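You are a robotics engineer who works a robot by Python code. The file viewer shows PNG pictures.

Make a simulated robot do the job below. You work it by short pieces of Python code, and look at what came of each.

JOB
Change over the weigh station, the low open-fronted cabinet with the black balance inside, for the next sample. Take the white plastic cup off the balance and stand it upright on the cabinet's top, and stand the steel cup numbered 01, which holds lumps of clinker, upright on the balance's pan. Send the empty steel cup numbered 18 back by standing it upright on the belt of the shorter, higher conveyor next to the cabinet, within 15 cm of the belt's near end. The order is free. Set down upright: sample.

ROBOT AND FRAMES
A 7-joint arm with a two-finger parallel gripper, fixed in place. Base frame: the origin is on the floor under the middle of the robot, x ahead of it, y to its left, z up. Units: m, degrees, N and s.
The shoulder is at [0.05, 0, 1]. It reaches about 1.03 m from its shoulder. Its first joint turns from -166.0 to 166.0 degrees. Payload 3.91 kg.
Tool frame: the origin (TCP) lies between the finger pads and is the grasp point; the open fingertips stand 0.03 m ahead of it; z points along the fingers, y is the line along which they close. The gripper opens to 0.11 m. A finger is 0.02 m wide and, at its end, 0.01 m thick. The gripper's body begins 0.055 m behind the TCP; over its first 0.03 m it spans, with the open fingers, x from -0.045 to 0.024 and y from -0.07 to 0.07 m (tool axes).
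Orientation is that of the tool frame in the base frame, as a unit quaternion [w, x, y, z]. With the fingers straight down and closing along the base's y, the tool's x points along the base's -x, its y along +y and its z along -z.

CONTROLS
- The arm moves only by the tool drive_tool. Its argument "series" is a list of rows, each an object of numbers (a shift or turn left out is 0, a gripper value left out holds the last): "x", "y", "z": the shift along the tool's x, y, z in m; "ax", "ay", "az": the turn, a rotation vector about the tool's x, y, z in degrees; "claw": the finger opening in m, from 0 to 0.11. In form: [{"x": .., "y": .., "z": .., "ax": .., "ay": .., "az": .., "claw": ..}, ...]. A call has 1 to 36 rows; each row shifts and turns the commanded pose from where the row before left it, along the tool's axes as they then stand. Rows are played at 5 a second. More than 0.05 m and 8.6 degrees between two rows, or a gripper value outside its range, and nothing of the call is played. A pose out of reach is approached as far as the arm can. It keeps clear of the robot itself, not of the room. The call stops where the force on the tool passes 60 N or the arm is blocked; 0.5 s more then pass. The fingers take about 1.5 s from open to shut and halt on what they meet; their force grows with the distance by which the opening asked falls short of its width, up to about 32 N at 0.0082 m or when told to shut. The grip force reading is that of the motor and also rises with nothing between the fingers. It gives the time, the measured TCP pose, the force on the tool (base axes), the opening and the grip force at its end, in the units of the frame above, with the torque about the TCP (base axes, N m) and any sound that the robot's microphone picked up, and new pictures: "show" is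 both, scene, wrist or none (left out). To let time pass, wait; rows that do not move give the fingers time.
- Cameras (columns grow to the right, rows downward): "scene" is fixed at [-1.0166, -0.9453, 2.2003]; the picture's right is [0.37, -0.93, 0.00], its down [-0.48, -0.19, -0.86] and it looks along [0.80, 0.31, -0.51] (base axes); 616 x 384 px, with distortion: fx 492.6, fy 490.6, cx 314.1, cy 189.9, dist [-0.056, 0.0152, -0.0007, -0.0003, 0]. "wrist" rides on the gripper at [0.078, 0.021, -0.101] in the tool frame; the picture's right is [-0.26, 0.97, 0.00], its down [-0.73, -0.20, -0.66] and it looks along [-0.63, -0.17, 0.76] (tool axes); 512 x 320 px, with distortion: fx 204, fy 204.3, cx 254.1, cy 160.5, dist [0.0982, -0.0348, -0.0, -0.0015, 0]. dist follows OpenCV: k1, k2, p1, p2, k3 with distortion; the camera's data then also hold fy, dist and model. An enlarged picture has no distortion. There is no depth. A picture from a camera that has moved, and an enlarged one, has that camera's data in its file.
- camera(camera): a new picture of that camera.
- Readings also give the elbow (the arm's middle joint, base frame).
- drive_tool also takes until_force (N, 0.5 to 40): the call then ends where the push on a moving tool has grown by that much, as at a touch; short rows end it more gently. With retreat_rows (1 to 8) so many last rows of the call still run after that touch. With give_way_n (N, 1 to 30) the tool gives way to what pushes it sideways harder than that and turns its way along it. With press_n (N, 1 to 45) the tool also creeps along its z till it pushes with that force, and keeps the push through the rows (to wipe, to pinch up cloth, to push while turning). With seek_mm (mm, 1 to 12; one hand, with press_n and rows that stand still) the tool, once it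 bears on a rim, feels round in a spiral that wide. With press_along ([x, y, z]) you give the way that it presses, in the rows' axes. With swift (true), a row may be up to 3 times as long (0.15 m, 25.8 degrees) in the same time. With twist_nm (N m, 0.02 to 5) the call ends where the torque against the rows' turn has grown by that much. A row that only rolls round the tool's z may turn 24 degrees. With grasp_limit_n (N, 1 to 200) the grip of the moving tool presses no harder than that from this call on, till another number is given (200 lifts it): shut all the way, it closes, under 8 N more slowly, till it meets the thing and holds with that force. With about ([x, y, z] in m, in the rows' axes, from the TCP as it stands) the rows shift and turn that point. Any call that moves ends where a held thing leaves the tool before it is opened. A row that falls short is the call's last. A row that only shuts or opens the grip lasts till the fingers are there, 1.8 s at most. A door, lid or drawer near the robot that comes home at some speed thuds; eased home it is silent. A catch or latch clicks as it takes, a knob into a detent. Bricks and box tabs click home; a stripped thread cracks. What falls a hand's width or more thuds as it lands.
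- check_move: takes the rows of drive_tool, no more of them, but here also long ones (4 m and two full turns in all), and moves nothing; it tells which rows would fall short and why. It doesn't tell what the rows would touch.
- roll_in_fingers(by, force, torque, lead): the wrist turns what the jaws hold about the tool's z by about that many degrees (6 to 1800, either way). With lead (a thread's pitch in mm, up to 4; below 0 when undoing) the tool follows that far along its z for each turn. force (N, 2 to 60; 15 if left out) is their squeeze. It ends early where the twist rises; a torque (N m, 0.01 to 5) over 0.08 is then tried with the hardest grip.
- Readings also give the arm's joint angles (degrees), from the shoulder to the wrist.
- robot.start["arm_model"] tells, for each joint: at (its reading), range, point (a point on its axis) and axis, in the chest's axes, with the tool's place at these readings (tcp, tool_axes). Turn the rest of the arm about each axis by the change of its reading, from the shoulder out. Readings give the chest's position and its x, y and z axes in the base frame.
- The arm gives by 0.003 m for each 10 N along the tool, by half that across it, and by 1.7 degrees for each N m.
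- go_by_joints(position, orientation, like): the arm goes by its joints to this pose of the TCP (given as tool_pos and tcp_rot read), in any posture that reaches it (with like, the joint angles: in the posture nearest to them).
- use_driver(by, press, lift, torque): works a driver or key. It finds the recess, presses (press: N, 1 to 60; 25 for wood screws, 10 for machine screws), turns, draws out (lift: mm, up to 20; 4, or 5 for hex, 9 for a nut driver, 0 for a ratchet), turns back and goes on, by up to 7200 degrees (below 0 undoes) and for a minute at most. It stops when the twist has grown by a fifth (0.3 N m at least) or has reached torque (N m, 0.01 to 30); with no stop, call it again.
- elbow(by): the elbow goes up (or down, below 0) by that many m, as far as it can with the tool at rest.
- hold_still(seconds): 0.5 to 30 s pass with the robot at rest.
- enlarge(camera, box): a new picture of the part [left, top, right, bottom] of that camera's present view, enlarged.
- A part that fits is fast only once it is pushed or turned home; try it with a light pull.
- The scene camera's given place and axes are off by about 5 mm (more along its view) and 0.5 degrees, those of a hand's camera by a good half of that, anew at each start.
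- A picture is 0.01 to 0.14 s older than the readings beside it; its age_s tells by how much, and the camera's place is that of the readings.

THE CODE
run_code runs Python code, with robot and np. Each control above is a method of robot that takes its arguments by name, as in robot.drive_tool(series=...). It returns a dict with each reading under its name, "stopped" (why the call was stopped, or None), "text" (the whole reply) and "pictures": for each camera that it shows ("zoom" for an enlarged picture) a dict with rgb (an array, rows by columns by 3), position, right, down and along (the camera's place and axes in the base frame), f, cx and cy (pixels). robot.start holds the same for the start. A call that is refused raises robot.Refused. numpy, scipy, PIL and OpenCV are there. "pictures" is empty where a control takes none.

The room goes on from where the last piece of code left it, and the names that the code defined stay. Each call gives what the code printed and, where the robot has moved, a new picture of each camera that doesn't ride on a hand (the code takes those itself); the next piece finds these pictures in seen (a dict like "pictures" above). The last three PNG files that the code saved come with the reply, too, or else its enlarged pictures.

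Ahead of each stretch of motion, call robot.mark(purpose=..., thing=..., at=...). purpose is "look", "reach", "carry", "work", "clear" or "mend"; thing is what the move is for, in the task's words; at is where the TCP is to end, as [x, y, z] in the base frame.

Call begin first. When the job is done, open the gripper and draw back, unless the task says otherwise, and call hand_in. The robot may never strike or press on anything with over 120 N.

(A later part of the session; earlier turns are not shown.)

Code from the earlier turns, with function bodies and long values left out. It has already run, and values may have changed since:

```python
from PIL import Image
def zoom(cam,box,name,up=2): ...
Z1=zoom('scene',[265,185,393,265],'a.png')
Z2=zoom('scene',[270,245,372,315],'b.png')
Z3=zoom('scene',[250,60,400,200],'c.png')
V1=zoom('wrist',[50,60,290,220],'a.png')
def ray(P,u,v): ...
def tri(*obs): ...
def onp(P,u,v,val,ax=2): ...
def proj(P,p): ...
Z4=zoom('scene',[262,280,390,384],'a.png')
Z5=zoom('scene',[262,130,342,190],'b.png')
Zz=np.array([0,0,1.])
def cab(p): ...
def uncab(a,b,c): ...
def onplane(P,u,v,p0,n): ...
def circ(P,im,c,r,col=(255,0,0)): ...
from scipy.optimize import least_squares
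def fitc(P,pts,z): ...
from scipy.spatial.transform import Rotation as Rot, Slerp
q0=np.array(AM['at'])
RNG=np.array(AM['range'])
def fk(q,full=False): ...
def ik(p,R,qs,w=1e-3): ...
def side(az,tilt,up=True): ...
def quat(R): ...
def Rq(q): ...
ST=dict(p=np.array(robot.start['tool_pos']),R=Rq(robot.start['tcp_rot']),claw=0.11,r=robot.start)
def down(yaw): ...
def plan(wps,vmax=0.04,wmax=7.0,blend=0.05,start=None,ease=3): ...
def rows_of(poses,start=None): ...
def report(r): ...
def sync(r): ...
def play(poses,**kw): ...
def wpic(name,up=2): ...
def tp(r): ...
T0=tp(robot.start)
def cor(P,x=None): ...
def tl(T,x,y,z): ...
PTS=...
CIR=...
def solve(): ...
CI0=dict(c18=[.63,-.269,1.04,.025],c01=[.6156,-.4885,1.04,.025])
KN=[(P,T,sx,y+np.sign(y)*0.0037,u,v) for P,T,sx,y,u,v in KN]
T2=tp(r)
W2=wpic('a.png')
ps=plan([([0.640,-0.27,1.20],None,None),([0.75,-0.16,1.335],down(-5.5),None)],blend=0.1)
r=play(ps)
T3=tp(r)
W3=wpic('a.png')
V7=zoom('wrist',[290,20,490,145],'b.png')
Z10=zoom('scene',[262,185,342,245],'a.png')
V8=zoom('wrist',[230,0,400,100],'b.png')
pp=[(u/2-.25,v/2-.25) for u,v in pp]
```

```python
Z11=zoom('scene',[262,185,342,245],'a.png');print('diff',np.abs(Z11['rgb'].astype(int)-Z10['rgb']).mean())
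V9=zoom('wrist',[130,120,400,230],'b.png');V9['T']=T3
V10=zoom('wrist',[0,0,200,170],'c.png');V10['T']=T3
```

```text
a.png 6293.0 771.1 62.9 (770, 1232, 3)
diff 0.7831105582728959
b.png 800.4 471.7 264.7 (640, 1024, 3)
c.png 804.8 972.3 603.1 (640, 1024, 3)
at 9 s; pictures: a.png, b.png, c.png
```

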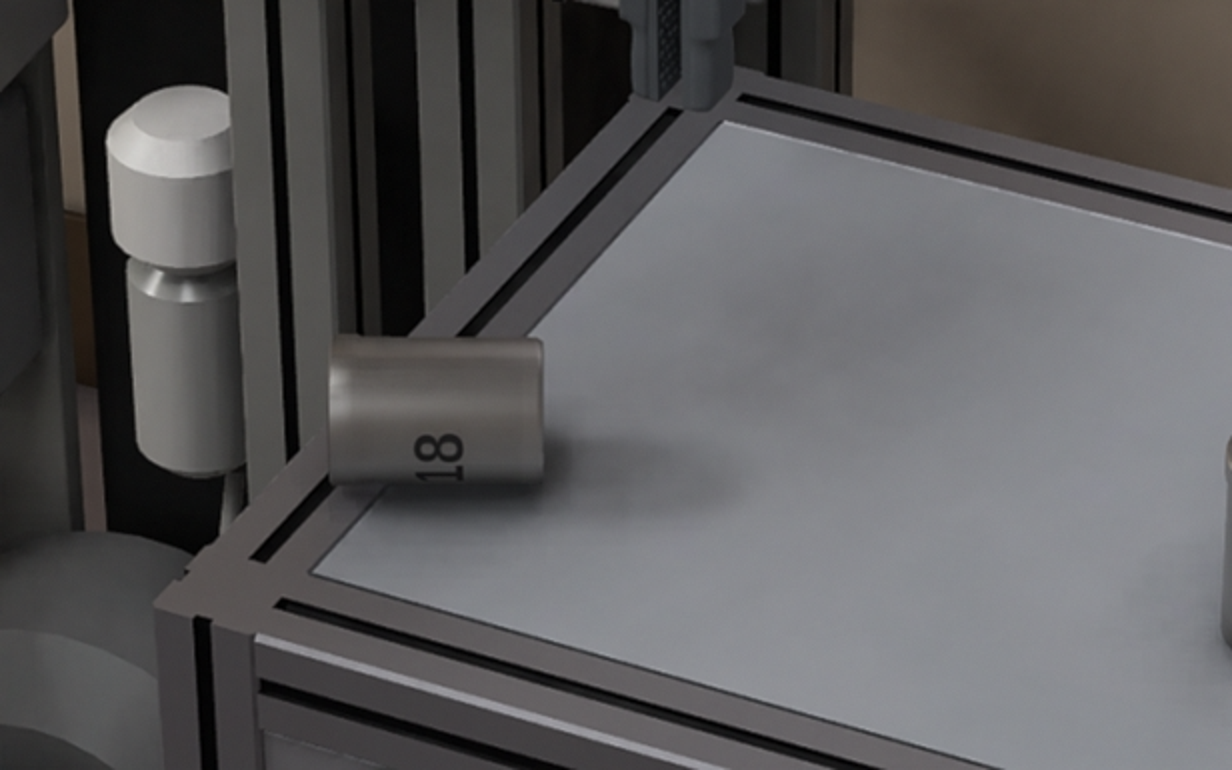

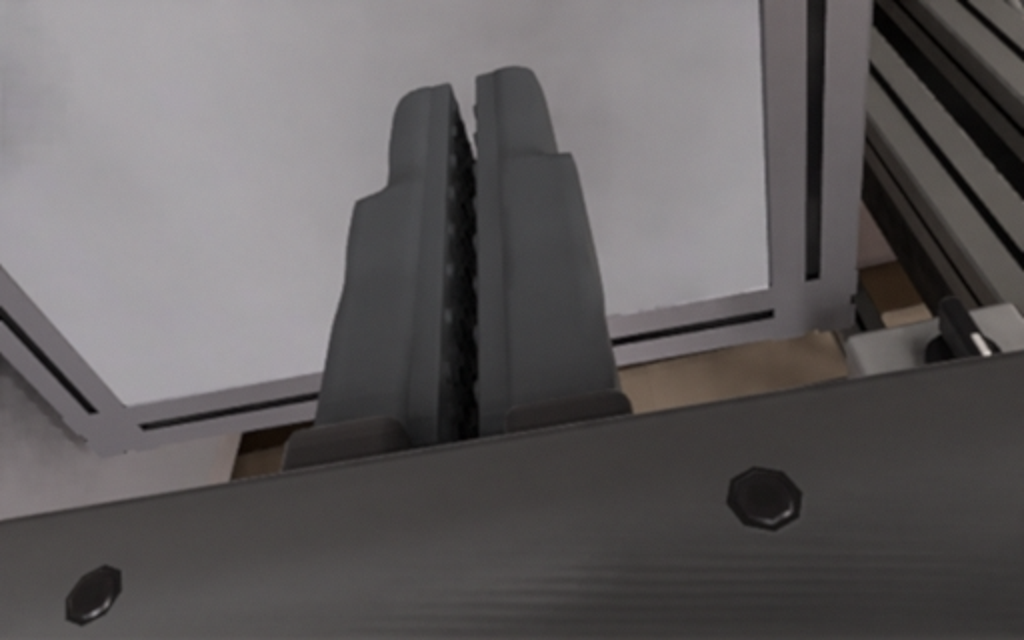

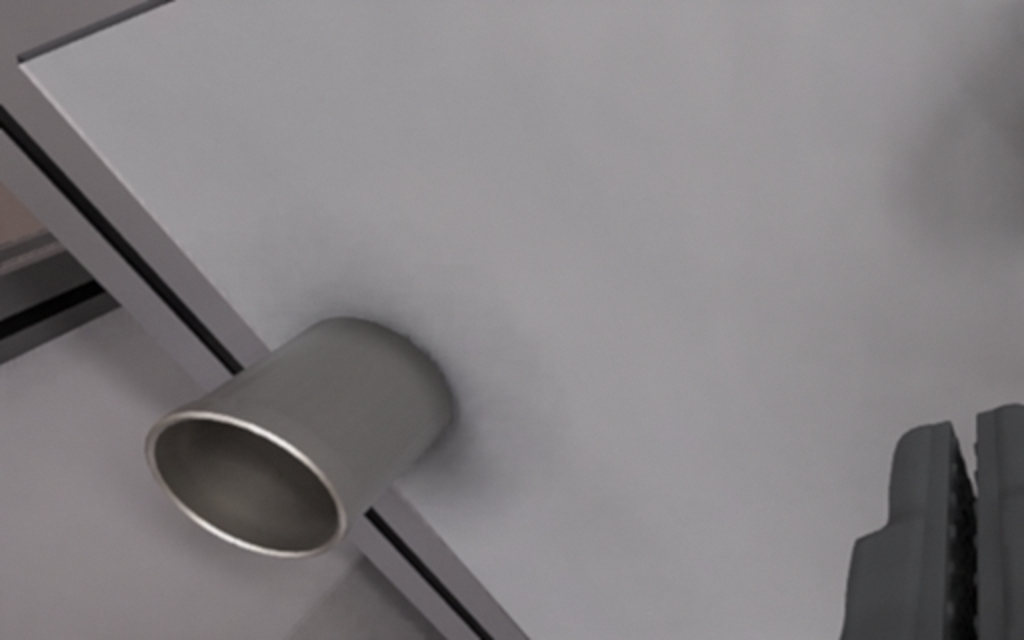

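```python
PTS['BL']+= [(V9,769,287),(Z11,726,122)]
PTS['FL']+= [(Z11,313,571)]
PTS['BR']=[(Z1,1080,250),(V9,126,406)]
PTS['FR']+=[(V10,20,63)]
PTS['sBL']=[(Z1,450,73),(V9,773,314),(Z11,740,97)]
PTS['sBR']=[(Z1,1097,231),(V9,141,428)]
PTS['bolt']+=[(W3,966/2-.25,346/2-.25)]
CIR['c01']+=[(V10,[(145,448),(195,410),(290,443),(348,518),(290,557),(200,523)])]
CAL,G=solve()
```

```text
cost 25.067025635141523 scene [-5.426 -9.414  0.965] [-0.21  -0.134  0.086] wrist [-0.536  0.437  1.103] [ 0.28  -0.162  0.152] finger [10.053 29.914]
FL [0.5347, -0.1778, 0.9608]
FR [0.5096, -0.5193, 0.9658]
BL [0.8577, -0.1984, 0.9608]
sFL [0.5138, -0.175, 0.9616]
sFR [0.4901, -0.5196, 0.9648]
bolt [0.9208, 0.0252, 0.9864]
dL [0.4951, -0.1812, 0.4673]
dR [0.4701, -0.5141, 0.4734]
BR [0.8309, -0.5387, 0.9658]
sBL [0.875, -0.1975, 0.9618]
sBR [0.8499, -0.5419, 0.966]
c18 [0.6378, -0.274, 1.0342, 0.0263]
c01 [0.621, -0.4979, 1.0371, 0.0264]
at 9 s; pictures: none, as the robot has not moved
```

```python
CAL=np.r_[np.zeros(12),0,0]
def cor(P,x=None):
    x=CAL if x is None else x
    Q=dict(P)
    if 'T' in P: Rt=P['T'][1];dp=Rt@x[6:9];dR=Rot.from_rotvec(Rt@x[9:12]).as_matrix();k_=1+x[13]
    else: dp=x[:3];dR=Rot.from_rotvec(x[3:6]).as_matrix();k_=1+x[12]
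    Q['position']=np.array(P['position'])+dp;Q['f']=P['f']*k_
    if 'fy' in P:Q['fy']=P['fy']*k_
    for k in('right','down','along'):Q[k]=dR@P[k]
    return Q
LEV=[('FL','FR'),('FL','BL'),('FR','BR'),('sFL','sFR'),('sBL','sBR'),('sFL','sBL'),('c18','c01'),('dL','dR')]
def solve(sf=0.01,verbose=True):
    names=list(PTS);cn=list(CIR);idx={};k=15
    for n in names:idx[n]=k;k+=3
    for n in cn:idx[n]=k;k+=4
    x0=np.r_[CAL,0.0,np.concatenate([tri(*PTS[n])[0] for n in names]),np.concatenate([CI0[n] for n in cn])]
    def f(x):
        res=[x[:3]/0.005,x[3:6]/np.radians(.5),x[6:9]/0.003,x[9:12]/np.radians(.3),[x[12]/sf*2,x[13]/sf,x[14]/.001]]
        cc={}
        def C(P):
            if id(P) not in cc: cc[id(P)]=cor(P,x[:14])
            return cc[id(P)]
        def err(P,p,u,v):
            Q=C(P);o,d=ray(Q,u,v);e=(p-o)-d*((p-o)@d);dist=np.linalg.norm(p-o)
            sg=np.hypot(0.0005,dist*(0.0025 if 'T' in P else 0.0004));return e/sg
        for P,T,sx,y,u,v in KN: res.append(err(P,tl(T,sx*.01,y+np.sign(y)*x[14],.03),u,v))
        for n in names:
            k=idx[n]
            for P,u,v in PTS[n]:res.append(err(P,x[k:k+3],u,v))
        for n in cn:
            k=idx[n];c=x[k:k+3];r=x[k+3]
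            for P,pp in CIR[n]:
                for u,v in pp:
                    o,d=ray(C(P),u,v);q=o+d*(c[2]-o[2])/d[2];e=q-c;res.append(err(P,c+e/np.linalg.norm(e)*r,u,v))
        res.append([(x[idx[a]+2]-x[idx[b]+2])/0.0005 for a,b in LEV])
        return np.concatenate(res)
    s=least_squares(f,x0,x_scale=0.003,loss='soft_l1');x=s.x
    print('cost',s.cost,'scene',x[:3]*1000,np.degrees(x[3:6]),'wrist',x[6:9]*1000,np.degrees(x[9:12]),'f%,finger',x[12:14]*100,x[14]*1000)
    out={n:x[idx[n]:idx[n]+3] for n in names};out.update({n:x[idx[n]:idx[n]+4] for n in cn})
    if verbose:
        for n in out:print(n,out[n].round(4).tolist())
    return x[:14],out
CAL,G=solve()
zt=G['FL'][2]
# lying cup from silhouettes
def fit_lying(sil,x0,rad=0.0255):
    def f(x):
        c=np.array([x[0],x[1],x[2]]);a=np.array([np.cos(x[3]),np.sin(x[3]),0]);res=[(x[2]-zt-0.0262)/0.002]
        for P,u,v in sil:
            o,d=ray(cor(P),u,v);n=np.cross(d,a);n/=np.linalg.norm(n);res.append((abs((c-o)@n)-x[4])/0.0007)
        res.append(((c-x0[:3])@a)/0.001);res.append((x[4]-rad)/0.001)
        return res
    s=least_squares(f,[*x0[:4],rad]);return s.x,s.fun
b=onp(cor(Z11),545,411,zt+.026);m=onp(cor(Z11),329,410,zt+.026);print('bottom',b,'mouth',m,np.linalg.norm(m-b))
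x,fun=fit_lying([(Z11,380,338),(Z11,530,338),(Z11,380,485),(Z11,530,483),(V8,480,279),(V8,600,177),(V8,770,33),(V8,300,12)],np.r_[b,np.radians(112)])
print(x[:3],np.degrees(x[3]),x[4],fun)
```

```text
cost 21.936711069277354 scene [-3.171 -3.119 -2.996] [-0.045 -0.048 -0.24 ] wrist [-3.155 -0.51   6.342] [ 0.106 -0.296  0.343] f%,finger [-0.42   0.256] -2.3181552331302773
FL [0.5363, -0.1777, 0.9588]
FR [0.5126, -0.519, 0.959]
BL [0.8586, -0.2004, 0.9587]
sFL [0.5162, -0.1745, 0.9589]
sFR [0.4929, -0.519, 0.9589]
bolt [0.9294, 0.0263, 0.9802]
dL [0.4977, -0.1788, 0.4618]
dR [0.4749, -0.5118, 0.4619]
BR [0.8345, -0.5404, 0.959]
sBL [0.8766, -0.1994, 0.959]
sBR [0.8537, -0.5438, 0.959]
c18 [0.64, -0.2746, 1.0309, 0.0261]
c01 [0.6235, -0.4984, 1.0311, 0.0263]
bottom [ 0.619 -0.229  0.985] mouth [ 0.592 -0.159  0.985] 0.07438077708655641
[ 0.621 -0.228  0.983] 112.21813956761177 0.02524247899203652 [-0.762  0.014 -0.603  0.1   -0.24   0.298  0.124 -0.014  0.142  0.    -0.258]
at 9 s; pictures: none, as the robot has not moved
```

```python
KN+=[(V9,T3,1,-.0037,450,85),(V9,T3,1,.0037,477,76)]
CAL,G=solve();zt=G['FL'][2]
def jac(q):
    p,R,pts,axs=fk(q,True);return np.r_[np.cross(axs,p-pts).T,axs.T]
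def follow(q,poses,sub=4):
    q=np.array(q,float);out=[]
    for p,R,_ in poses:
        for it in range(30):
            a,B=fk(q);e=np.r_[p-a,Rot.from_matrix(R@B.T).as_rotvec()]
            if np.linalg.norm(e)<1e-5:break
            e*=min(1,0.03/np.linalg.norm(e));J=jac(q)
            q=np.clip(q+np.degrees(J.T@np.linalg.solve(J@J.T+1e-5*np.eye(6),e)),RNG[:,0],RNG[:,1])
        out.append(q.copy())
    return np.array(out)
print(follow(q0,plan([([0.630,-0.273,1.165],down(-4),0.085),([0.630,-0.273,1.115],None,None)],start=(*T0,0.11)))[-1],'real 21.5, 29.3, -6.1, 70.5, 3.2, 80.3, -23.6')
def lyingR(azd,t):
    a=np.array([np.cos(np.radians(azd)),np.sin(np.radians(azd)),0]);t=np.radians(t)
    x=np.cos(t)*a-np.sin(t)*Zz;z=-np.cos(t)*Zz-np.sin(t)*a;return np.c_[x,np.cross(z,x),z],a
Rg,a=lyingR(112.2,25);g=np.array([0.619,-0.228,zt+.0255])+0.05*a;pg=g-0.015*Rg[:,2]
ps=plan([(pg-0.07*Rg[:,2],Rg,0.085)]);qq=follow(ST['r']['joint angles'],ps);print(qq[-1]);qg=qq[-1]
for az in(-40,-25,-5,10,25,40):
    for s in ([0,40,0,70,60,30,120],[0,40,0,70,-60,30,-120],[0,40,0,70,-60,-30,-120],[0,40,0,70,60,-30,120]):
        q,e=ik(np.array([0.87,-0.03,1.22]),side(az,25),s)
        if e<1e-3:print(az,q.round(0))
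```

```text
cost 24.04408784462216 scene [-3.214 -4.8   -3.436] [-0.013 -0.062 -0.202] wrist [-2.343 -0.408  5.145] [ 0.096 -0.271  0.341] f%,finger [-0.527  0.283] -1.7777728912053572
FL [0.5356, -0.1777, 0.9593]
FR [0.5117, -0.5194, 0.9595]
BL [0.8582, -0.2002, 0.9592]
sFL [0.5155, -0.1745, 0.9594]
sFR [0.4921, -0.5194, 0.9593]
bolt [0.9287, 0.0266, 0.9811]
dL [0.4968, -0.1787, 0.4621]
dR [0.474, -0.5119, 0.4621]
BR [0.834, -0.5406, 0.9596]
sBL [0.8763, -0.1992, 0.9594]
sBR [0.8533, -0.544, 0.9595]
c18 [0.6394, -0.2745, 1.0315, 0.0261]
c01 [0.6228, -0.4988, 1.0317, 0.0264]
[ 21.437  29.417  -6.121  70.216   3.047  80.526 -23.272] real 21.5, 29.3, -6.1, 70.5, 3.2, 80.3, -23.6
[ -9.35   14.184 -20.068 104.421 -21.213  50.59   70.11 ]
-40 [  -9.   36.   -4.   60.  -60.   48. -104.]
-40 [ -14.   37.  -12.   60.  -54.   45. -107.]
-40 [  4.  38.  21.  60. 103. -56.  80.]
-25 [-42.  59. -90.  69.  68.  36. 172.]
-25 [  -4.   31.    1.   69.  -58.   32. -113.]
-25 [  -8.   31.   -7.   69.  -53.   30. -115.]
-25 [ 11.  33.  26.  69. 105. -40.  73.]
-5 [-21.  32. -37.  73.  47.  17. 149.]
-5 [  16.   30.   23.   73.  -48.   18. -140.]
-5 [  14.   30.   20.   73.  -44.   17. -142.]
-5 [ 30.  35.  48.  73. 107. -26.  53.]
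10 [ -0.  30.  -9.  72.  55.  22. 124.]
10 [  38.   39.   57.   72.  -46.   20. -165.]
10 [ -16.   33.  -35.   72. -105.  -31.  -65.]
10 [  3.  29.  -4.  72.  50.  21. 127.]
25 [  9.  33.  -0.  67.  60.  36. 109.]
25 [  -5.   34.  -25.   67. -103.  -44.  -76.]
25 [ 14.  33.   8.  67.  54.  34. 112.]
40 [ 14.  38.   3.  57.  61.  53. 103.]
40 [   6.   39.  -13.   57. -108.  -58.  -80.]
40 [   2.   40.  -22.   57. -102.  -61.  -81.]
40 [ 19.  39.  12.  57.  54.  51. 105.]
at 9 s; pictures: none, as the robot has not moved
```

```python
th=np.radians(-4.0);U=np.array([np.cos(th),np.sin(th),0]);Vv=np.array([-np.sin(th),np.cos(th),0])
fl=onp(cor(Z1),88,474,zt);fr=onp(cor(Z1),800,680,zt);O=(fl+fr)/2;O[2]=0;print(O,fl,fr)
for n,(P,u,v) in dict(lintelL=(Z1,94,581),lintelR=(Z2,906,240),sillL=(Z4,273,248),sillR=(Z4,749,419)).items(): print(n,cab(onplane(cor(P),u,v,O,U)))
zs=cab(onplane(cor(Z4),749,419,O,U))[2]
c,r_=fitc(cor(Z2),[(583,635),(620,665),(660,680),(697,684),(740,679),(780,664),(812,635)],zs);print('bal',c,cab(c),r_)
for z in (0.60,0.61):
    c,r_=fitc(cor(Z2),[(586,402),(600,441),(640,468),(697,478),(760,466),(797,438),(811,402)],z);print('pan',c,cab(c),r_)
for z in (0.67,0.68):
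    c,r_=fitc(cor(Z2),[(603,275),(630,232),(702,212),(772,231),(801,277),(770,322),(702,339),(633,319)],z);print('rim',c,cab(c),r_)
print('knob',tri((cor(Z3),470,664),(cor(V1),908,565),(cor(V9),965,330)))
for h in (1.14,1.16,1.18,1.2):
    print(h,onp(cor(Z5),203,290,h),onp(cor(Z5),388,338,h))
BOX=dict(top=([0,-.21,zt-.06],[.40,.21,zt]),L=([0,.167,0],[.40,.21,zt]),R=([0,-.21,0],[.40,-.167,zt]),low=([-.01,-.21,0],[.4,.21,zs]),back=([.36,-.21,0],[.4,.21,zt]),
  tall=([0.0,-.9,0],[.8,-.30,2]),tall2=([0.15,-.9,0],[.8,-.225,2]),stand=([.30,.17,0],[.9,.7,1.12]),conv=([.25,.28,1.1],[1.5,.38,1.18]))
def boxd(p,b):
    d=np.maximum(np.maximum(np.array(b[0])-p,p-np.array(b[1])),0);return np.linalg.norm(d,axis=-1)
HAND=np.array([[x,y,z] for x in(-.045,.024) for y in np.linspace(-.07,.07,5) for z in(-.055,-.085,-.115)]+[[x,y,z] for x in(.065,.105) for y in(0,.045) for z in(-.09,-.125)])
def clear(q,claw=0.08):
    p,R,pts,axs=fk(q,True);S=[]
    def seg(a,b,r,n):S.append((n,np.linspace(a,b,12),r))
    seg(pts[1],pts[3],.055,'upper');seg(pts[3]-axs[3]*.025,pts[3]+axs[3]*.025,.058,'elbow');seg(pts[3],pts[4],.045,'fore0');seg(pts[4],pts[5],.043,'fore');seg(pts[5],p-R[:,2]*.115,.042,'wrist')
    S.append(('hand',p+HAND@R.T,0))
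    F=np.array([[x,s*(claw/2+y),z] for x in(-.01,.01) for s in(-1,1) for y in(0,.012) for z in(.03,0,-.03)]);S.append(('finger',p+F@R.T,0))
    best=[]
    for n,P,r in S:
        c=np.c_[(P-O)@U,(P-O)@Vv,P[:,2]]
        d,bn=min((boxd(c,b).min()-r,bn) for bn,b in BOX.items());best.append((round(float(d),3),n,bn))
    return sorted(best)
def sim(ps,q=None,every=3):
    qq=follow(ST['r']['joint angles'] if q is None else q,ps)
    prev=np.array(ST['r']['joint angles'] if q is None else q)
    for i,(q_,p_) in enumerate(zip(qq,ps)):
        if i%every==0 or i==len(ps)-1:print(i,p_[0],q_.round(0),'dq',np.abs(q_-prev).max().round(0),'err',np.linalg.norm(fk(q_)[0]-p_[0]).round(3),clear(q_,max(p_[2],.05))[:2])
        prev=q_
    return qq[-1]
Rg,a=lyingR(112.2,25);g=np.array([0.619,-0.228,zt+.0255])+0.05*a;pg=g-0.015*Rg[:,2]
ps1=plan([(pg-0.065*Rg[:,2],Rg,0.085)]);q1=sim(ps1)
ps2=plan([(pg,None,None)],start=ps1[-1]);q2=sim(ps2,q1)
ps3=plan([(pg+[0,0,.08],None,None),([0.70,-0.09,1.29],side(20,25),None),([0.80,-0.05,1.29],None,None)],start=ps2[-1],blend=.1);q3=sim(ps3,q2,2)
```

```text
[ 0.485 -0.346  0.   ] [ 0.497 -0.175  0.959] [ 0.473 -0.516  0.959]
lintelL [-0.     0.171  0.899]
lintelR [ 0.    -0.17   0.901]
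sillL [-0.     0.166  0.49 ]
sillR [ 0.    -0.171  0.49 ]
bal [ 0.679 -0.364  0.49 ] [ 0.195 -0.005  0.49 ] 0.05860332551716598
pan [ 0.682 -0.362  0.6  ] [ 0.198 -0.003  0.6  ] 0.049964143963608265
pan [ 0.671 -0.366  0.61 ] [ 0.187 -0.007  0.61 ] 0.049654638094182496
rim [ 0.685 -0.362  0.67 ] [ 0.201 -0.002  0.67 ] 0.04270740777655353
rim [ 0.674 -0.366  0.68 ] [ 0.19  -0.007  0.68 ] 0.04244632855256651
knob (array([ 0.826, -0.148,  1.038]), [0.0049, 0.0011, 0.0042])
1.14 [0.872 0.016 1.14 ] [ 0.861 -0.065  1.14 ]
1.16 [ 0.836 -0.002  1.16 ] [ 0.826 -0.082  1.16 ]
1.18 [ 0.801 -0.02   1.18 ] [ 0.79  -0.098  1.18 ]
1.2 [ 0.765 -0.038  1.2  ] [ 0.755 -0.115  1.2  ]
0 [ 0.638 -0.269  1.141] [ 21.  30.  -6.  66.   3.  84. -21.] dq 1.0 err 0.0 [(0.132, 'hand', 'stand'), (0.148, 'finger', 'stand')]
3 [ 0.626 -0.241  1.121] [15. 23. -9. 79.  1. 71. -4.] dq 7.0 err 0.0 [(0.121, 'hand', 'conv'), (0.129, 'finger', 'top')]
6 [ 0.611 -0.205  1.096] [  7.  18. -13.  92.  -4.  59.  21.] dq 9.0 err 0.0 [(0.103, 'finger', 'L'), (0.109, 'hand', 'conv')]
9 [ 0.596 -0.169  1.071] [ -4.  15. -18. 101. -15.  51.  52.] dq 11.0 err 0.0 [(0.078, 'finger', 'L'), (0.106, 'hand', 'conv')]
12 [ 0.587 -0.15   1.057] [ -9.  15. -20. 105. -21.  50.  70.] dq 2.0 err 0.0 [(0.067, 'finger', 'L'), (0.109, 'hand', 'conv')]
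0 [ 0.588 -0.153  1.052] [ -9.  15. -21. 105. -21.  49.  70.] dq 1.0 err 0.0 [(0.062, 'finger', 'L'), (0.109, 'hand', 'conv')]
3 [ 0.597 -0.174  1.003] [ -7.  20. -21. 106. -20.  43.  69.] dq 2.0 err 0.0 [(0.013, 'finger', 'top'), (0.084, 'hand', 'L')]
4 [ 0.598 -0.176  0.998] [ -7.  20. -21. 106. -20.  42.  69.] dq 1.0 err 0.0 [(0.008, 'finger', 'L'), (0.079, 'hand', 'L')]
0 [ 0.598 -0.176  1.006] [ -7.  20. -21. 106. -20.  43.  69.] dq 1.0 err 0.0 [(0.016, 'finger', 'L'), (0.087, 'hand', 'L')]
2 [ 0.598 -0.175  1.059] [ -6.  16. -20. 102. -19.  50.  66.] dq 4.0 err 0.0 [(0.068, 'finger', 'top'), (0.11, 'hand', 'conv')]
4 [ 0.607 -0.168  1.098] [ -4.  15. -19.  96. -10.  55.  66.] dq 6.0 err 0.0 [(0.099, 'hand', 'conv'), (0.101, 'finger', 'L')]
6 [ 0.619 -0.158  1.122] [ -1.  15. -19.  92.   1.  58.  68.] dq 5.0 err 0.0 [(0.089, 'hand', 'conv'), (0.099, 'finger', 'conv')]
8 [ 0.63  -0.148  1.146] [  2.  15. -18.  89.  11.  61.  72.] dq 5.0 err 0.0 [(0.086, 'finger', 'conv'), (0.094, 'hand', 'conv')]
10 [ 0.642 -0.139  1.17 ] [  4.  15. -18.  87.  21.  61.  77.] dq 5.0 err 0.0 [(0.075, 'finger', 'conv'), (0.111, 'hand', 'conv')]
12 [ 0.654 -0.129  1.194] [  5.  14. -17.  87.  30.  60.  83.] dq 5.0 err 0.0 [(0.067, 'finger', 'conv'), (0.132, 'hand', 'conv')]
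14 [ 0.666 -0.119  1.219] [  6.  13. -17.  87.  39.  58.  89.] dq 4.0 err 0.0 [(0.068, 'finger', 'conv'), (0.146, 'hand', 'conv')]
16 [ 0.677 -0.109  1.243] [  7.  11. -16.  89.  48.  53.  94.] dq 4.0 err 0.0 [(0.078, 'finger', 'conv'), (0.159, 'hand', 'conv')]
18 [ 0.689 -0.099  1.267] [  6.  10. -15.  90.  57.  47. 100.] dq 4.0 err 0.0 [(0.086, 'finger', 'conv'), (0.157, 'hand', 'conv')]
20 [ 0.713 -0.086  1.287] [  5.  10. -14.  90.  64.  41. 104.] dq 3.0 err 0.0 [(0.092, 'finger', 'conv'), (0.141, 'hand', 'conv')]
22 [ 0.773 -0.061  1.29 ] [  3.  17. -13.  81.  63.  39. 111.] dq 5.0 err 0.0 [(0.088, 'finger', 'conv'), (0.103, 'hand', 'conv')]
24 [ 0.8  -0.05  1.29] [  2.  21. -14.  76.  61.  38. 114.] dq 1.0 err 0.0 [(0.088, 'finger', 'conv'), (0.094, 'hand', 'conv')]
at 9 s; pictures: none, as the robot has not moved
```

```python
robot.mark(purpose='mend',thing='steel cup 18',at=[float(x) for x in pg])
ST['claw']=0.0
ps1=plan([(pg-0.065*Rg[:,2],Rg,None)])
ps1=[(p,R,min(0.085,0.085*(i+1)/7)) for i,(p,R,c) in enumerate(ps1)]
ck=robot.check_move(series=rows_of(ps1))['text'];print(ck)
assert 'every row' in ck
r=play(ps1)
T4=tp(r);W4=wpic('a.png');W4['T']=T4
V11=zoom('wrist',[165,50,365,200],'b.png');V11['T']=T4
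Z12=zoom('scene',[252,165,354,240],'c.png')
```

```text
every row is in reach
t 12.2 stopped None pos [0.5899, -0.1506, 1.056] cmd-meas [-2.567  0.197  1.297] rot err 0.41
  F [0.5, -0.3, -1.1] T [-0.02, -0.04, -0.02] open 0.0844 grip 0.0 q [-9.9, 14.9, -20.9, 104.4, -21.3, 49.9, 70.2] elbow [-0.315  0.334  1.397]
   ["joints allow a turn about the tool's z of: [170.0, -250.0]"]
b.png 888.6 466.7 469.3 (640, 1024, 3)
c.png 5031.6 730.1 255.5 (770, 1232, 3)
at 12 s; pictures: scene, a.png, b.png, c.png
```

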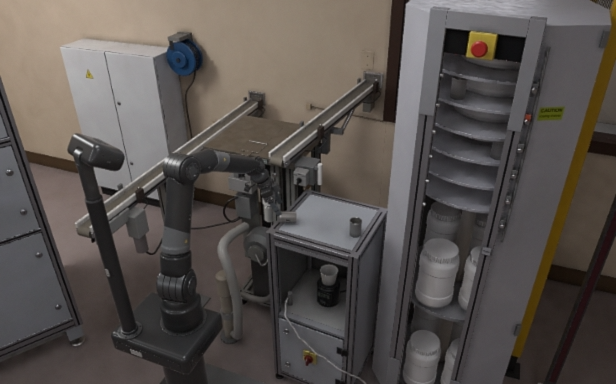

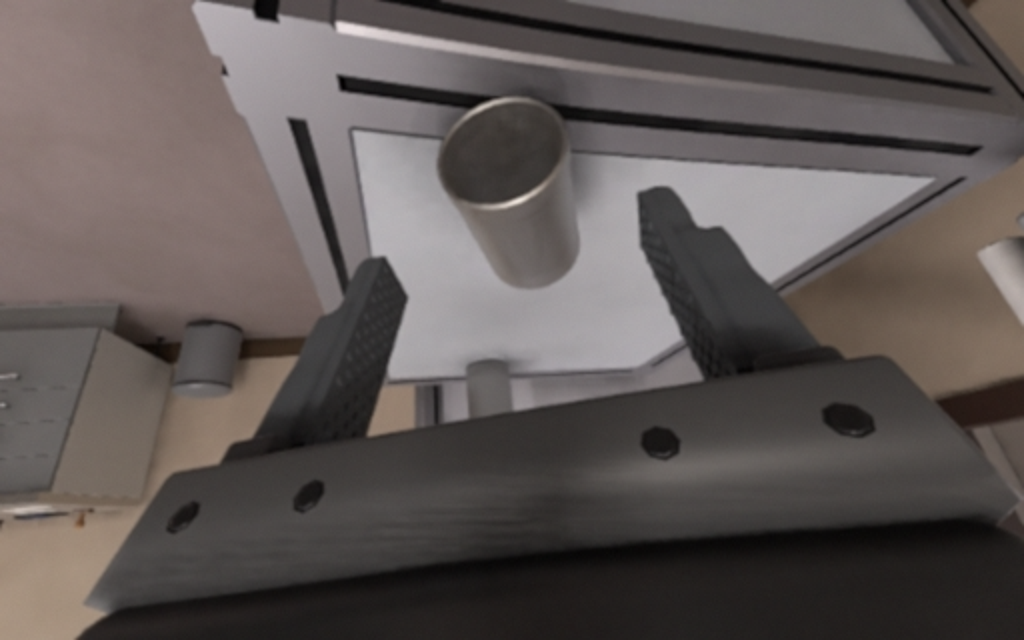

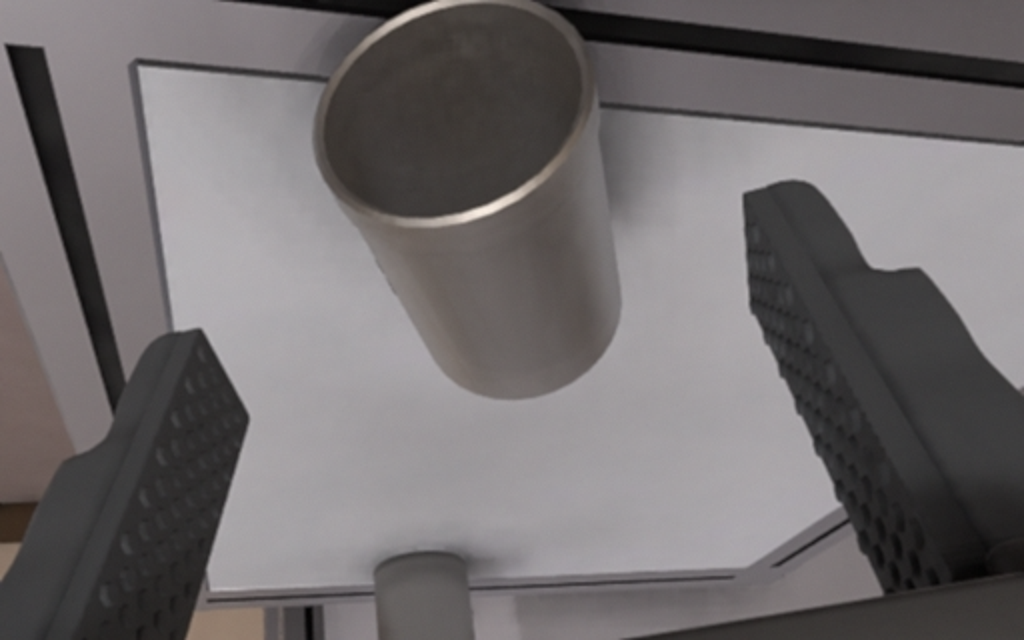

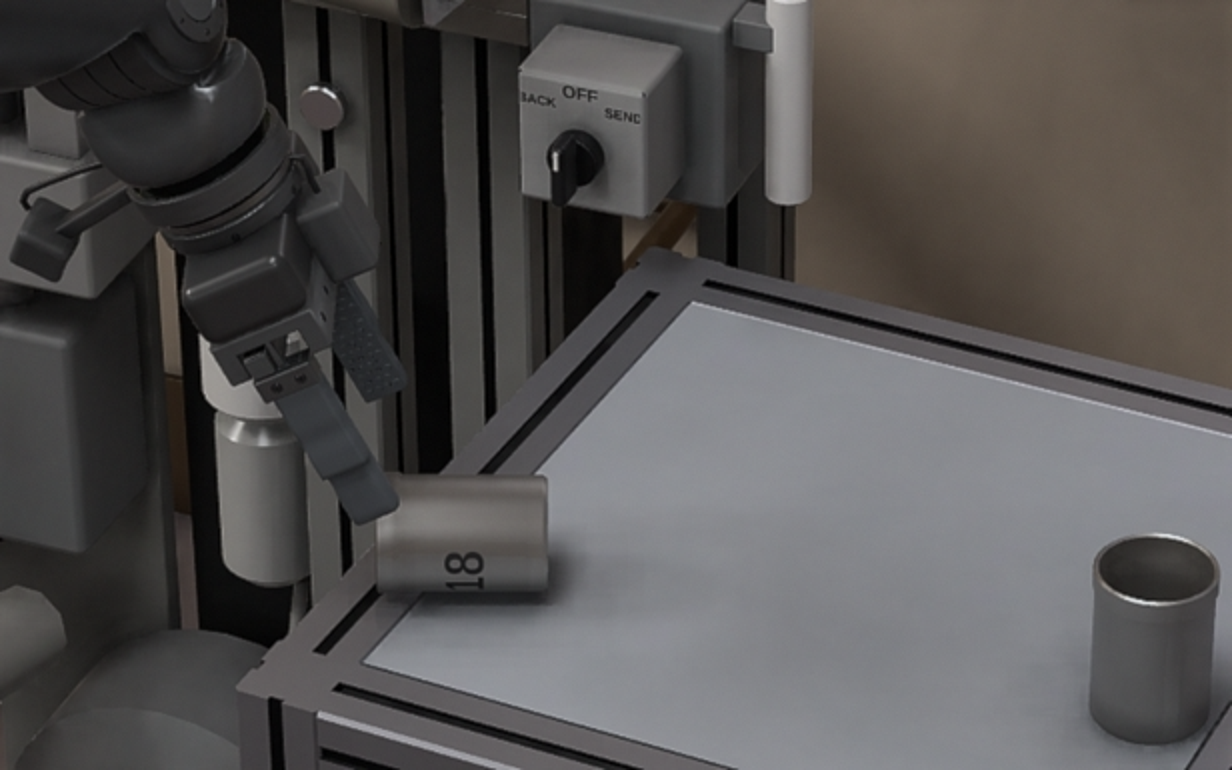

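```python
h2=lambda u,v:(u/2-.25,v/2-.25)
PTS['FL']+=[(V11,137,64)];PTS['FR']+=[(V11,210,590)];PTS['BR']+=[(V11,748,567)];PTS['BL']+=[(W4,*h2(935,178))]
PTS['sFL']+=[(V11,25,45)];PTS['sBL']+=[(W4,*h2(964,179))]
KN+=[(Z12,T4,1,.0422+.0037,367,401),(Z12,T4,-1,.0422+.0037,405,386),(V11,T4,1,-.0459,200,328),(V11,T4,-1,-.0459,249,418),(V11,T4,1,.0459,743,194),(V11,T4,-1,.0459,751,308)]
LEV=[l for l in LEV]
CAL,G=solve();zt=G['FL'][2]
def fit_ly2(sil,mouth,x0):
    def f(x):
        c=x[:3];a=np.array([np.cos(x[3])*np.cos(x[5]),np.sin(x[3])*np.cos(x[5]),np.sin(x[5])]);res=[x[5]/0.02]
        for P,u,v in sil:
            o,d=ray(cor(P),u,v);n=np.cross(d,a);n/=np.linalg.norm(n);res.append((abs((c-o)@n)-x[4])/0.0007)
        for P,u,v in mouth:
            q=onplane(cor(P),u,v,c,a);res.append((np.linalg.norm(q-c)-0.0262)/0.0007)
        res.append((onp(cor(Z11),329,410,c[2])-c)@a/0.001)
        return res
    s=least_squares(f,x0,x_scale=.003);return s.x,s.fun
x,fun=fit_ly2([(Z11,380,338),(Z11,530,338),(Z11,380,485),(Z11,530,483),(V8,480,279),(V8,600,177),(V8,770,33),(V11,610,220),(V11,620,290),(V11,380,262),(V11,430,350)],
  [(V11,313,135),(V11,420,227),(V11,530,195),(V11,597,90),(V11,350,55),(V11,560,15)],[.592,-.159,.985,np.radians(112),.0255,0])
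print('mouth',x[:3].round(4).tolist(),np.degrees(x[3]),x[4],np.degrees(x[5]),fun)
mo=x[:3];azc=np.degrees(x[3])
for y in(-.03,0,.03):
    print(y,[ (T4[1].T@(onplane(cor(Z12),u,v,tl(T4,0,y,0),T4[1][:,1])-T4[0])*1000).round(0).tolist() for u,v in[(380,238),(343,170),(340,281),(10,260),(55,282),(42,197)]])
```

```text
cost 37.49314600576693 scene [-4.996 -1.878 -4.236] [-0.046 -0.107 -0.296] wrist [-3.062 -1.31   6.532] [ 0.024 -0.425  0.298] f%,finger [-0.463  0.374] -2.203453195456425
FL [0.5382, -0.1771, 0.9577]
FR [0.514, -0.5191, 0.9582]
BL [0.8614, -0.2, 0.9576]
sFL [0.5183, -0.1739, 0.9577]
sFR [0.4944, -0.5189, 0.9577]
bolt [0.9288, 0.0252, 0.9816]
dL [0.5004, -0.1781, 0.4595]
dR [0.4773, -0.5116, 0.4596]
BR [0.8362, -0.5409, 0.9583]
sBL [0.8797, -0.199, 0.9579]
sBR [0.8555, -0.5443, 0.958]
c18 [0.6404, -0.275, 1.0308, 0.0261]
c01 [0.6242, -0.4985, 1.0309, 0.0263]
mouth [0.596, -0.1605, 0.9833] 112.11332953938495 0.02483194529115412 1.0363580881280114 [ 0.904 -0.035  0.524  1.422 -0.078 -0.775 -1.224 -1.708  0.941  0.885  0.022  0.026 -0.103  0.238  1.088  0.92  -0.725  0.398  2.427]
-0.03 [[-56.0, -30.0, -77.0], [-57.0, -30.0, -112.0], [-32.0, -30.0, -66.0], [85.0, -30.0, -133.0], [74.0, -30.0, -116.0], [59.0, -30.0, -154.0]]
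0 [[-47.0, -0.0, -62.0], [-48.0, -0.0, -98.0], [-22.0, 0.0, -51.0], [97.0, -0.0, -119.0], [85.0, -0.0, -102.0], [70.0, 0.0, -140.0]]
0.03 [[-37.0, 30.0, -47.0], [-38.0, 30.0, -83.0], [-12.0, 30.0, -36.0], [109.0, 30.0, -105.0], [97.0, 30.0, -87.0], [81.0, 30.0, -126.0]]
at 12 s; pictures: none, as the robot has not moved
```

```python
HAND=np.r_[HAND,[[-.055,y,z] for y in(-.03,.03) for z in(-.06,-.11)]]
Rg,a=lyingR(112.1,25);g=np.array([0.5955,-0.1605,0.984])-0.025*a;pg=g-0.015*Rg[:,2];print(pg)
robot.mark(purpose='mend',thing='steel cup 18',at=[float(x) for x in pg])
ps=plan([(pg-0.03*Rg[:,2],Rg,0.075),(pg,None,None)],vmax=0.02,ease=2)
ps.append((ps[-1][0],ps[-1][1],0.075));ps.append((ps[-1][0],ps[-1][1],0.0))
r=play(ps,grasp_limit_n=200)
T5=tp(r);W5=wpic('a.png');W5['T']=T5
Z13=zoom('scene',[252,175,332,235],'b.png')
```

```text
[ 0.603 -0.178  0.998]
t 15.1 stopped None pos [0.6038, -0.1783, 0.997] cmd-meas [-1.279  0.51   0.595] rot err 0.33
  F [-0.1, 0.2, 1.2] T [-0.09, -0.03, 0.0] open 0.0499 grip 31.3 q [-6.6, 21.3, -21.1, 105.1, -19.7, 42.3, 68.8] elbow [-0.273  0.336  1.376]
   ['mean force: [0.01, 0.0, 0.24]', "joints allow a turn about the tool's z of: [170.0, -260.0]"]
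b.png 6293.0 899.5 191.1 (770, 1232, 3)
at 15 s; pictures: scene, a.png, b.png
```

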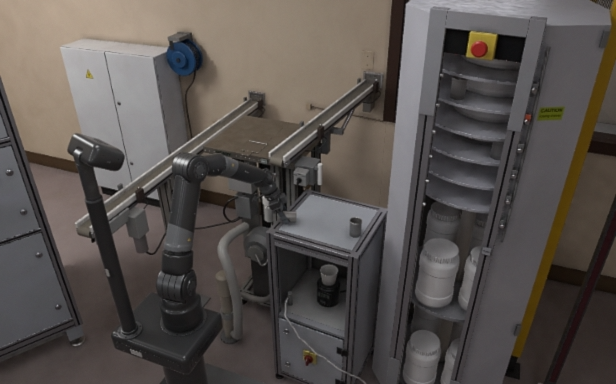

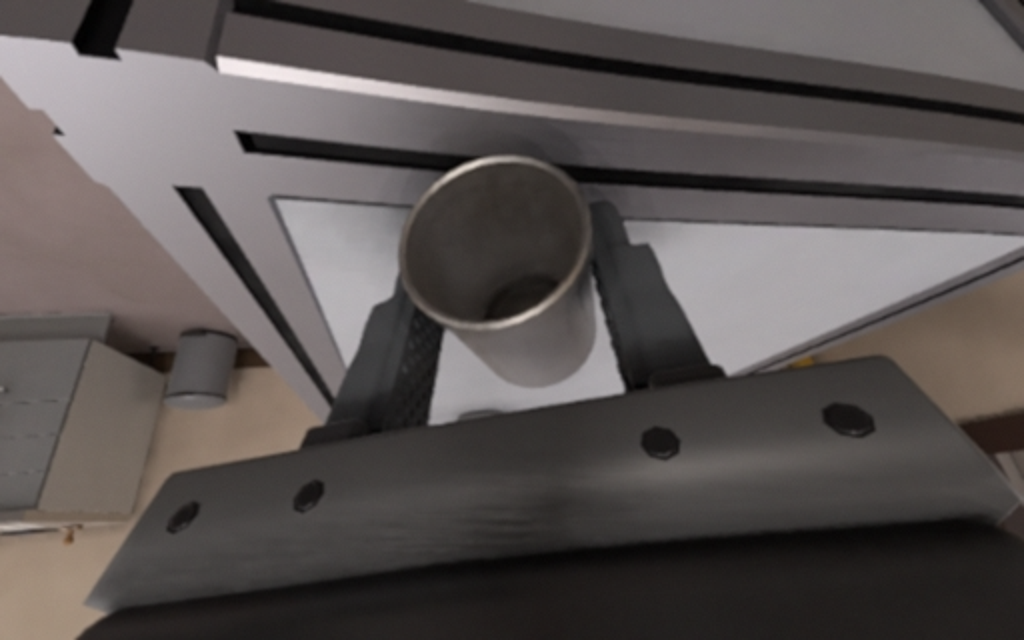

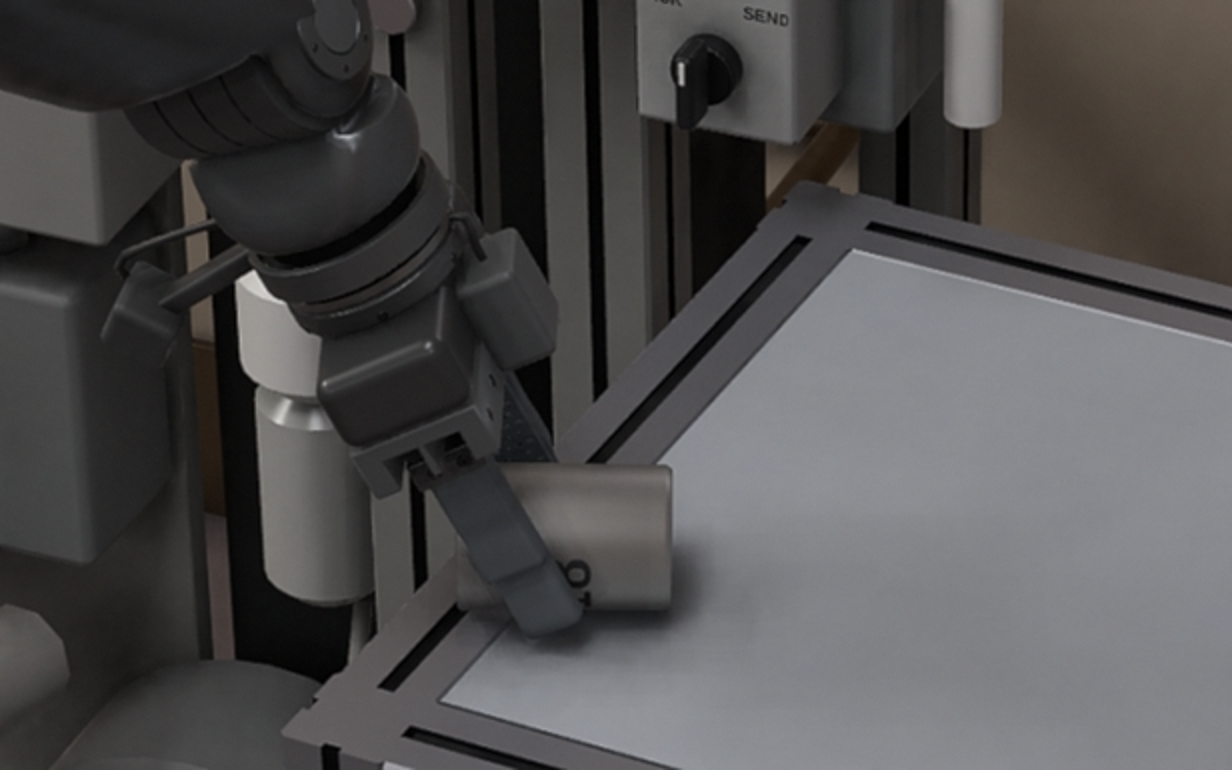

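```python
robot.mark(purpose='mend',thing='steel cup 18',at=[0.80,-0.085,1.295])
pa=plan([(pg+[0,0,.09],None,None),([0.68,-0.11,1.285],side(20,25),None),([0.80,-0.085,1.295],None,None)],blend=.08,ease=6)
q3=sim(pa,None,4)
ck=robot.check_move(series=rows_of(pa))['text'];print(len(pa),ck)
assert 'every row' in ck
r=play(pa)
T6=tp(r);W6=wpic('a.png');W6['T']=T6
Z14=zoom('scene',[240,110,342,180],'b.png')
```

```text
0 [ 0.603 -0.178  1.001] [ -7.  21. -21. 105. -20.  43.  69.] dq 1.0 err 0.0 [(0.011, 'finger', 'L'), (0.082, 'hand', 'L')]
4 [ 0.603 -0.177  1.076] [ -6.  16. -21.  99. -17.  52.  65.] dq 3.0 err 0.0 [(0.085, 'finger', 'top'), (0.105, 'hand', 'conv')]
8 [ 0.619 -0.163  1.13 ] [ -0.  15. -19.  91.   2.  60.  68.] dq 5.0 err 0.0 [(0.093, 'hand', 'conv'), (0.116, 'finger', 'conv')]
12 [ 0.637 -0.148  1.174] [  4.  14. -18.  87.  22.  62.  76.] dq 5.0 err 0.0 [(0.093, 'finger', 'conv'), (0.122, 'hand', 'conv')]
16 [ 0.654 -0.133  1.219] [  7.  12. -18.  88.  40.  59.  87.] dq 4.0 err 0.0 [(0.083, 'finger', 'conv'), (0.159, 'hand', 'conv')]
20 [ 0.671 -0.117  1.263] [  8.   9. -16.  93.  58.  49.  97.] dq 5.0 err 0.0 [(0.094, 'finger', 'conv'), (0.176, 'hand', 'conv')]
24 [ 0.747 -0.096  1.291] [  5.  15. -15.  84.  65.  42. 106.] dq 5.0 err 0.0 [(0.089, 'finger', 'conv'), (0.123, 'hand', 'conv')]
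28 [ 0.8   -0.085  1.295] [  4.  22. -15.  73.  63.  42. 112.] dq 1.0 err 0.0 [(0.093, 'finger', 'conv'), (0.098, 'hand', 'conv')]
29 every row is in reach
t 21.3 stopped None pos [0.8018, -0.0846, 1.2918] cmd-meas [-1.8 -0.4  3.2] rot err 0.18
  F [1.0, -0.7, -1.5] T [-0.06, 0.04, -0.02] open 0.0499 grip 31.9 q [4.4, 22.5, -14.7, 72.7, 62.5, 42.2, 112.5] elbow [-0.259  0.3    1.372]
   ["joints allow a turn about the tool's z of: [60.0, -350.0]"]
b.png 5387.6 869.7 879.3 (770, 1232, 3)
at 21 s; pictures: scene, a.png, b.png
```

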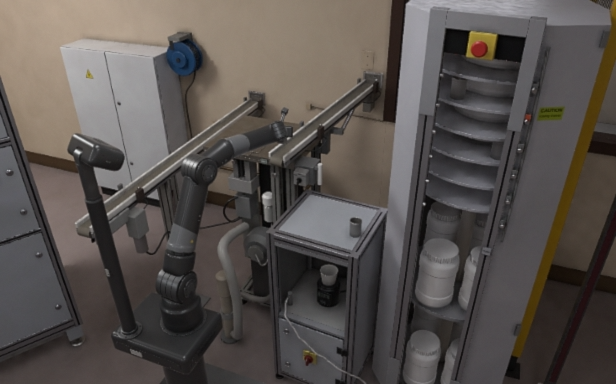

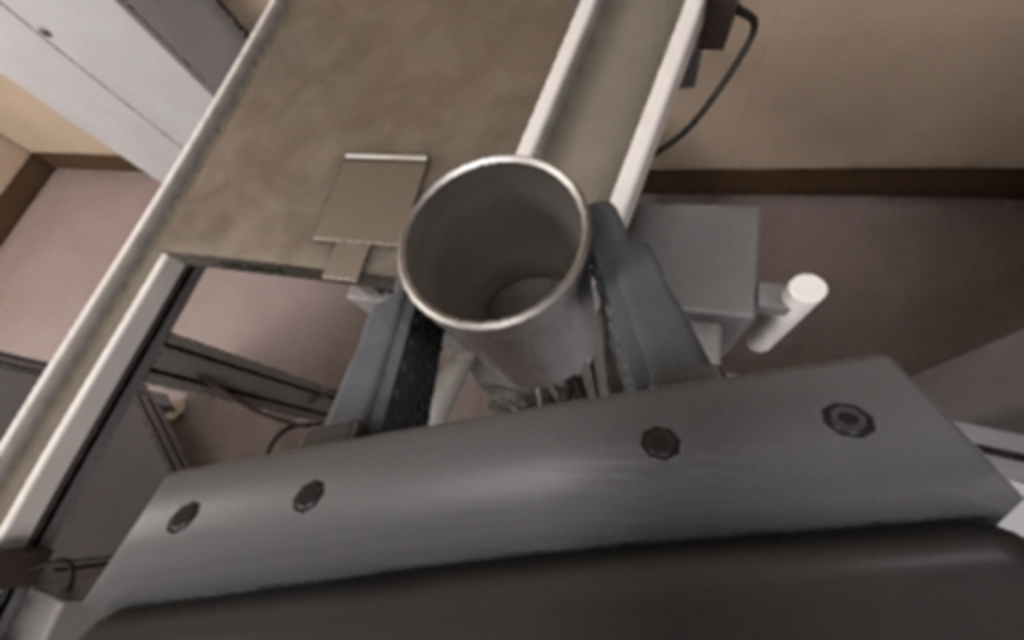

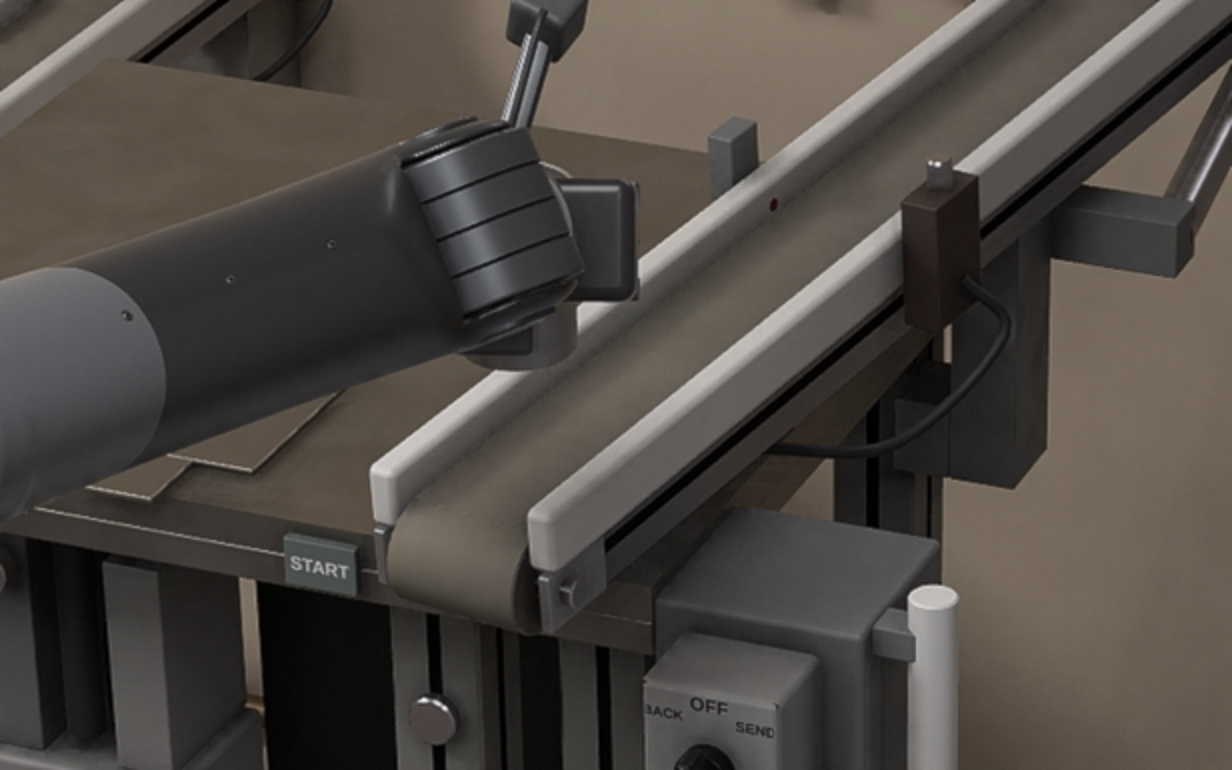

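```python
V12=zoom('wrist',[225,0,425,160],'a.png');V12['T']=T6
V13=zoom('wrist',[180,65,330,205],'b.png');V13['T']=T6
```

```text
a.png 854.8 230.7 642.3 (640, 1024, 3)
b.png 947.8 507.7 435.1 (640, 1024, 3)
at 21 s; pictures: a.png, b.png
```

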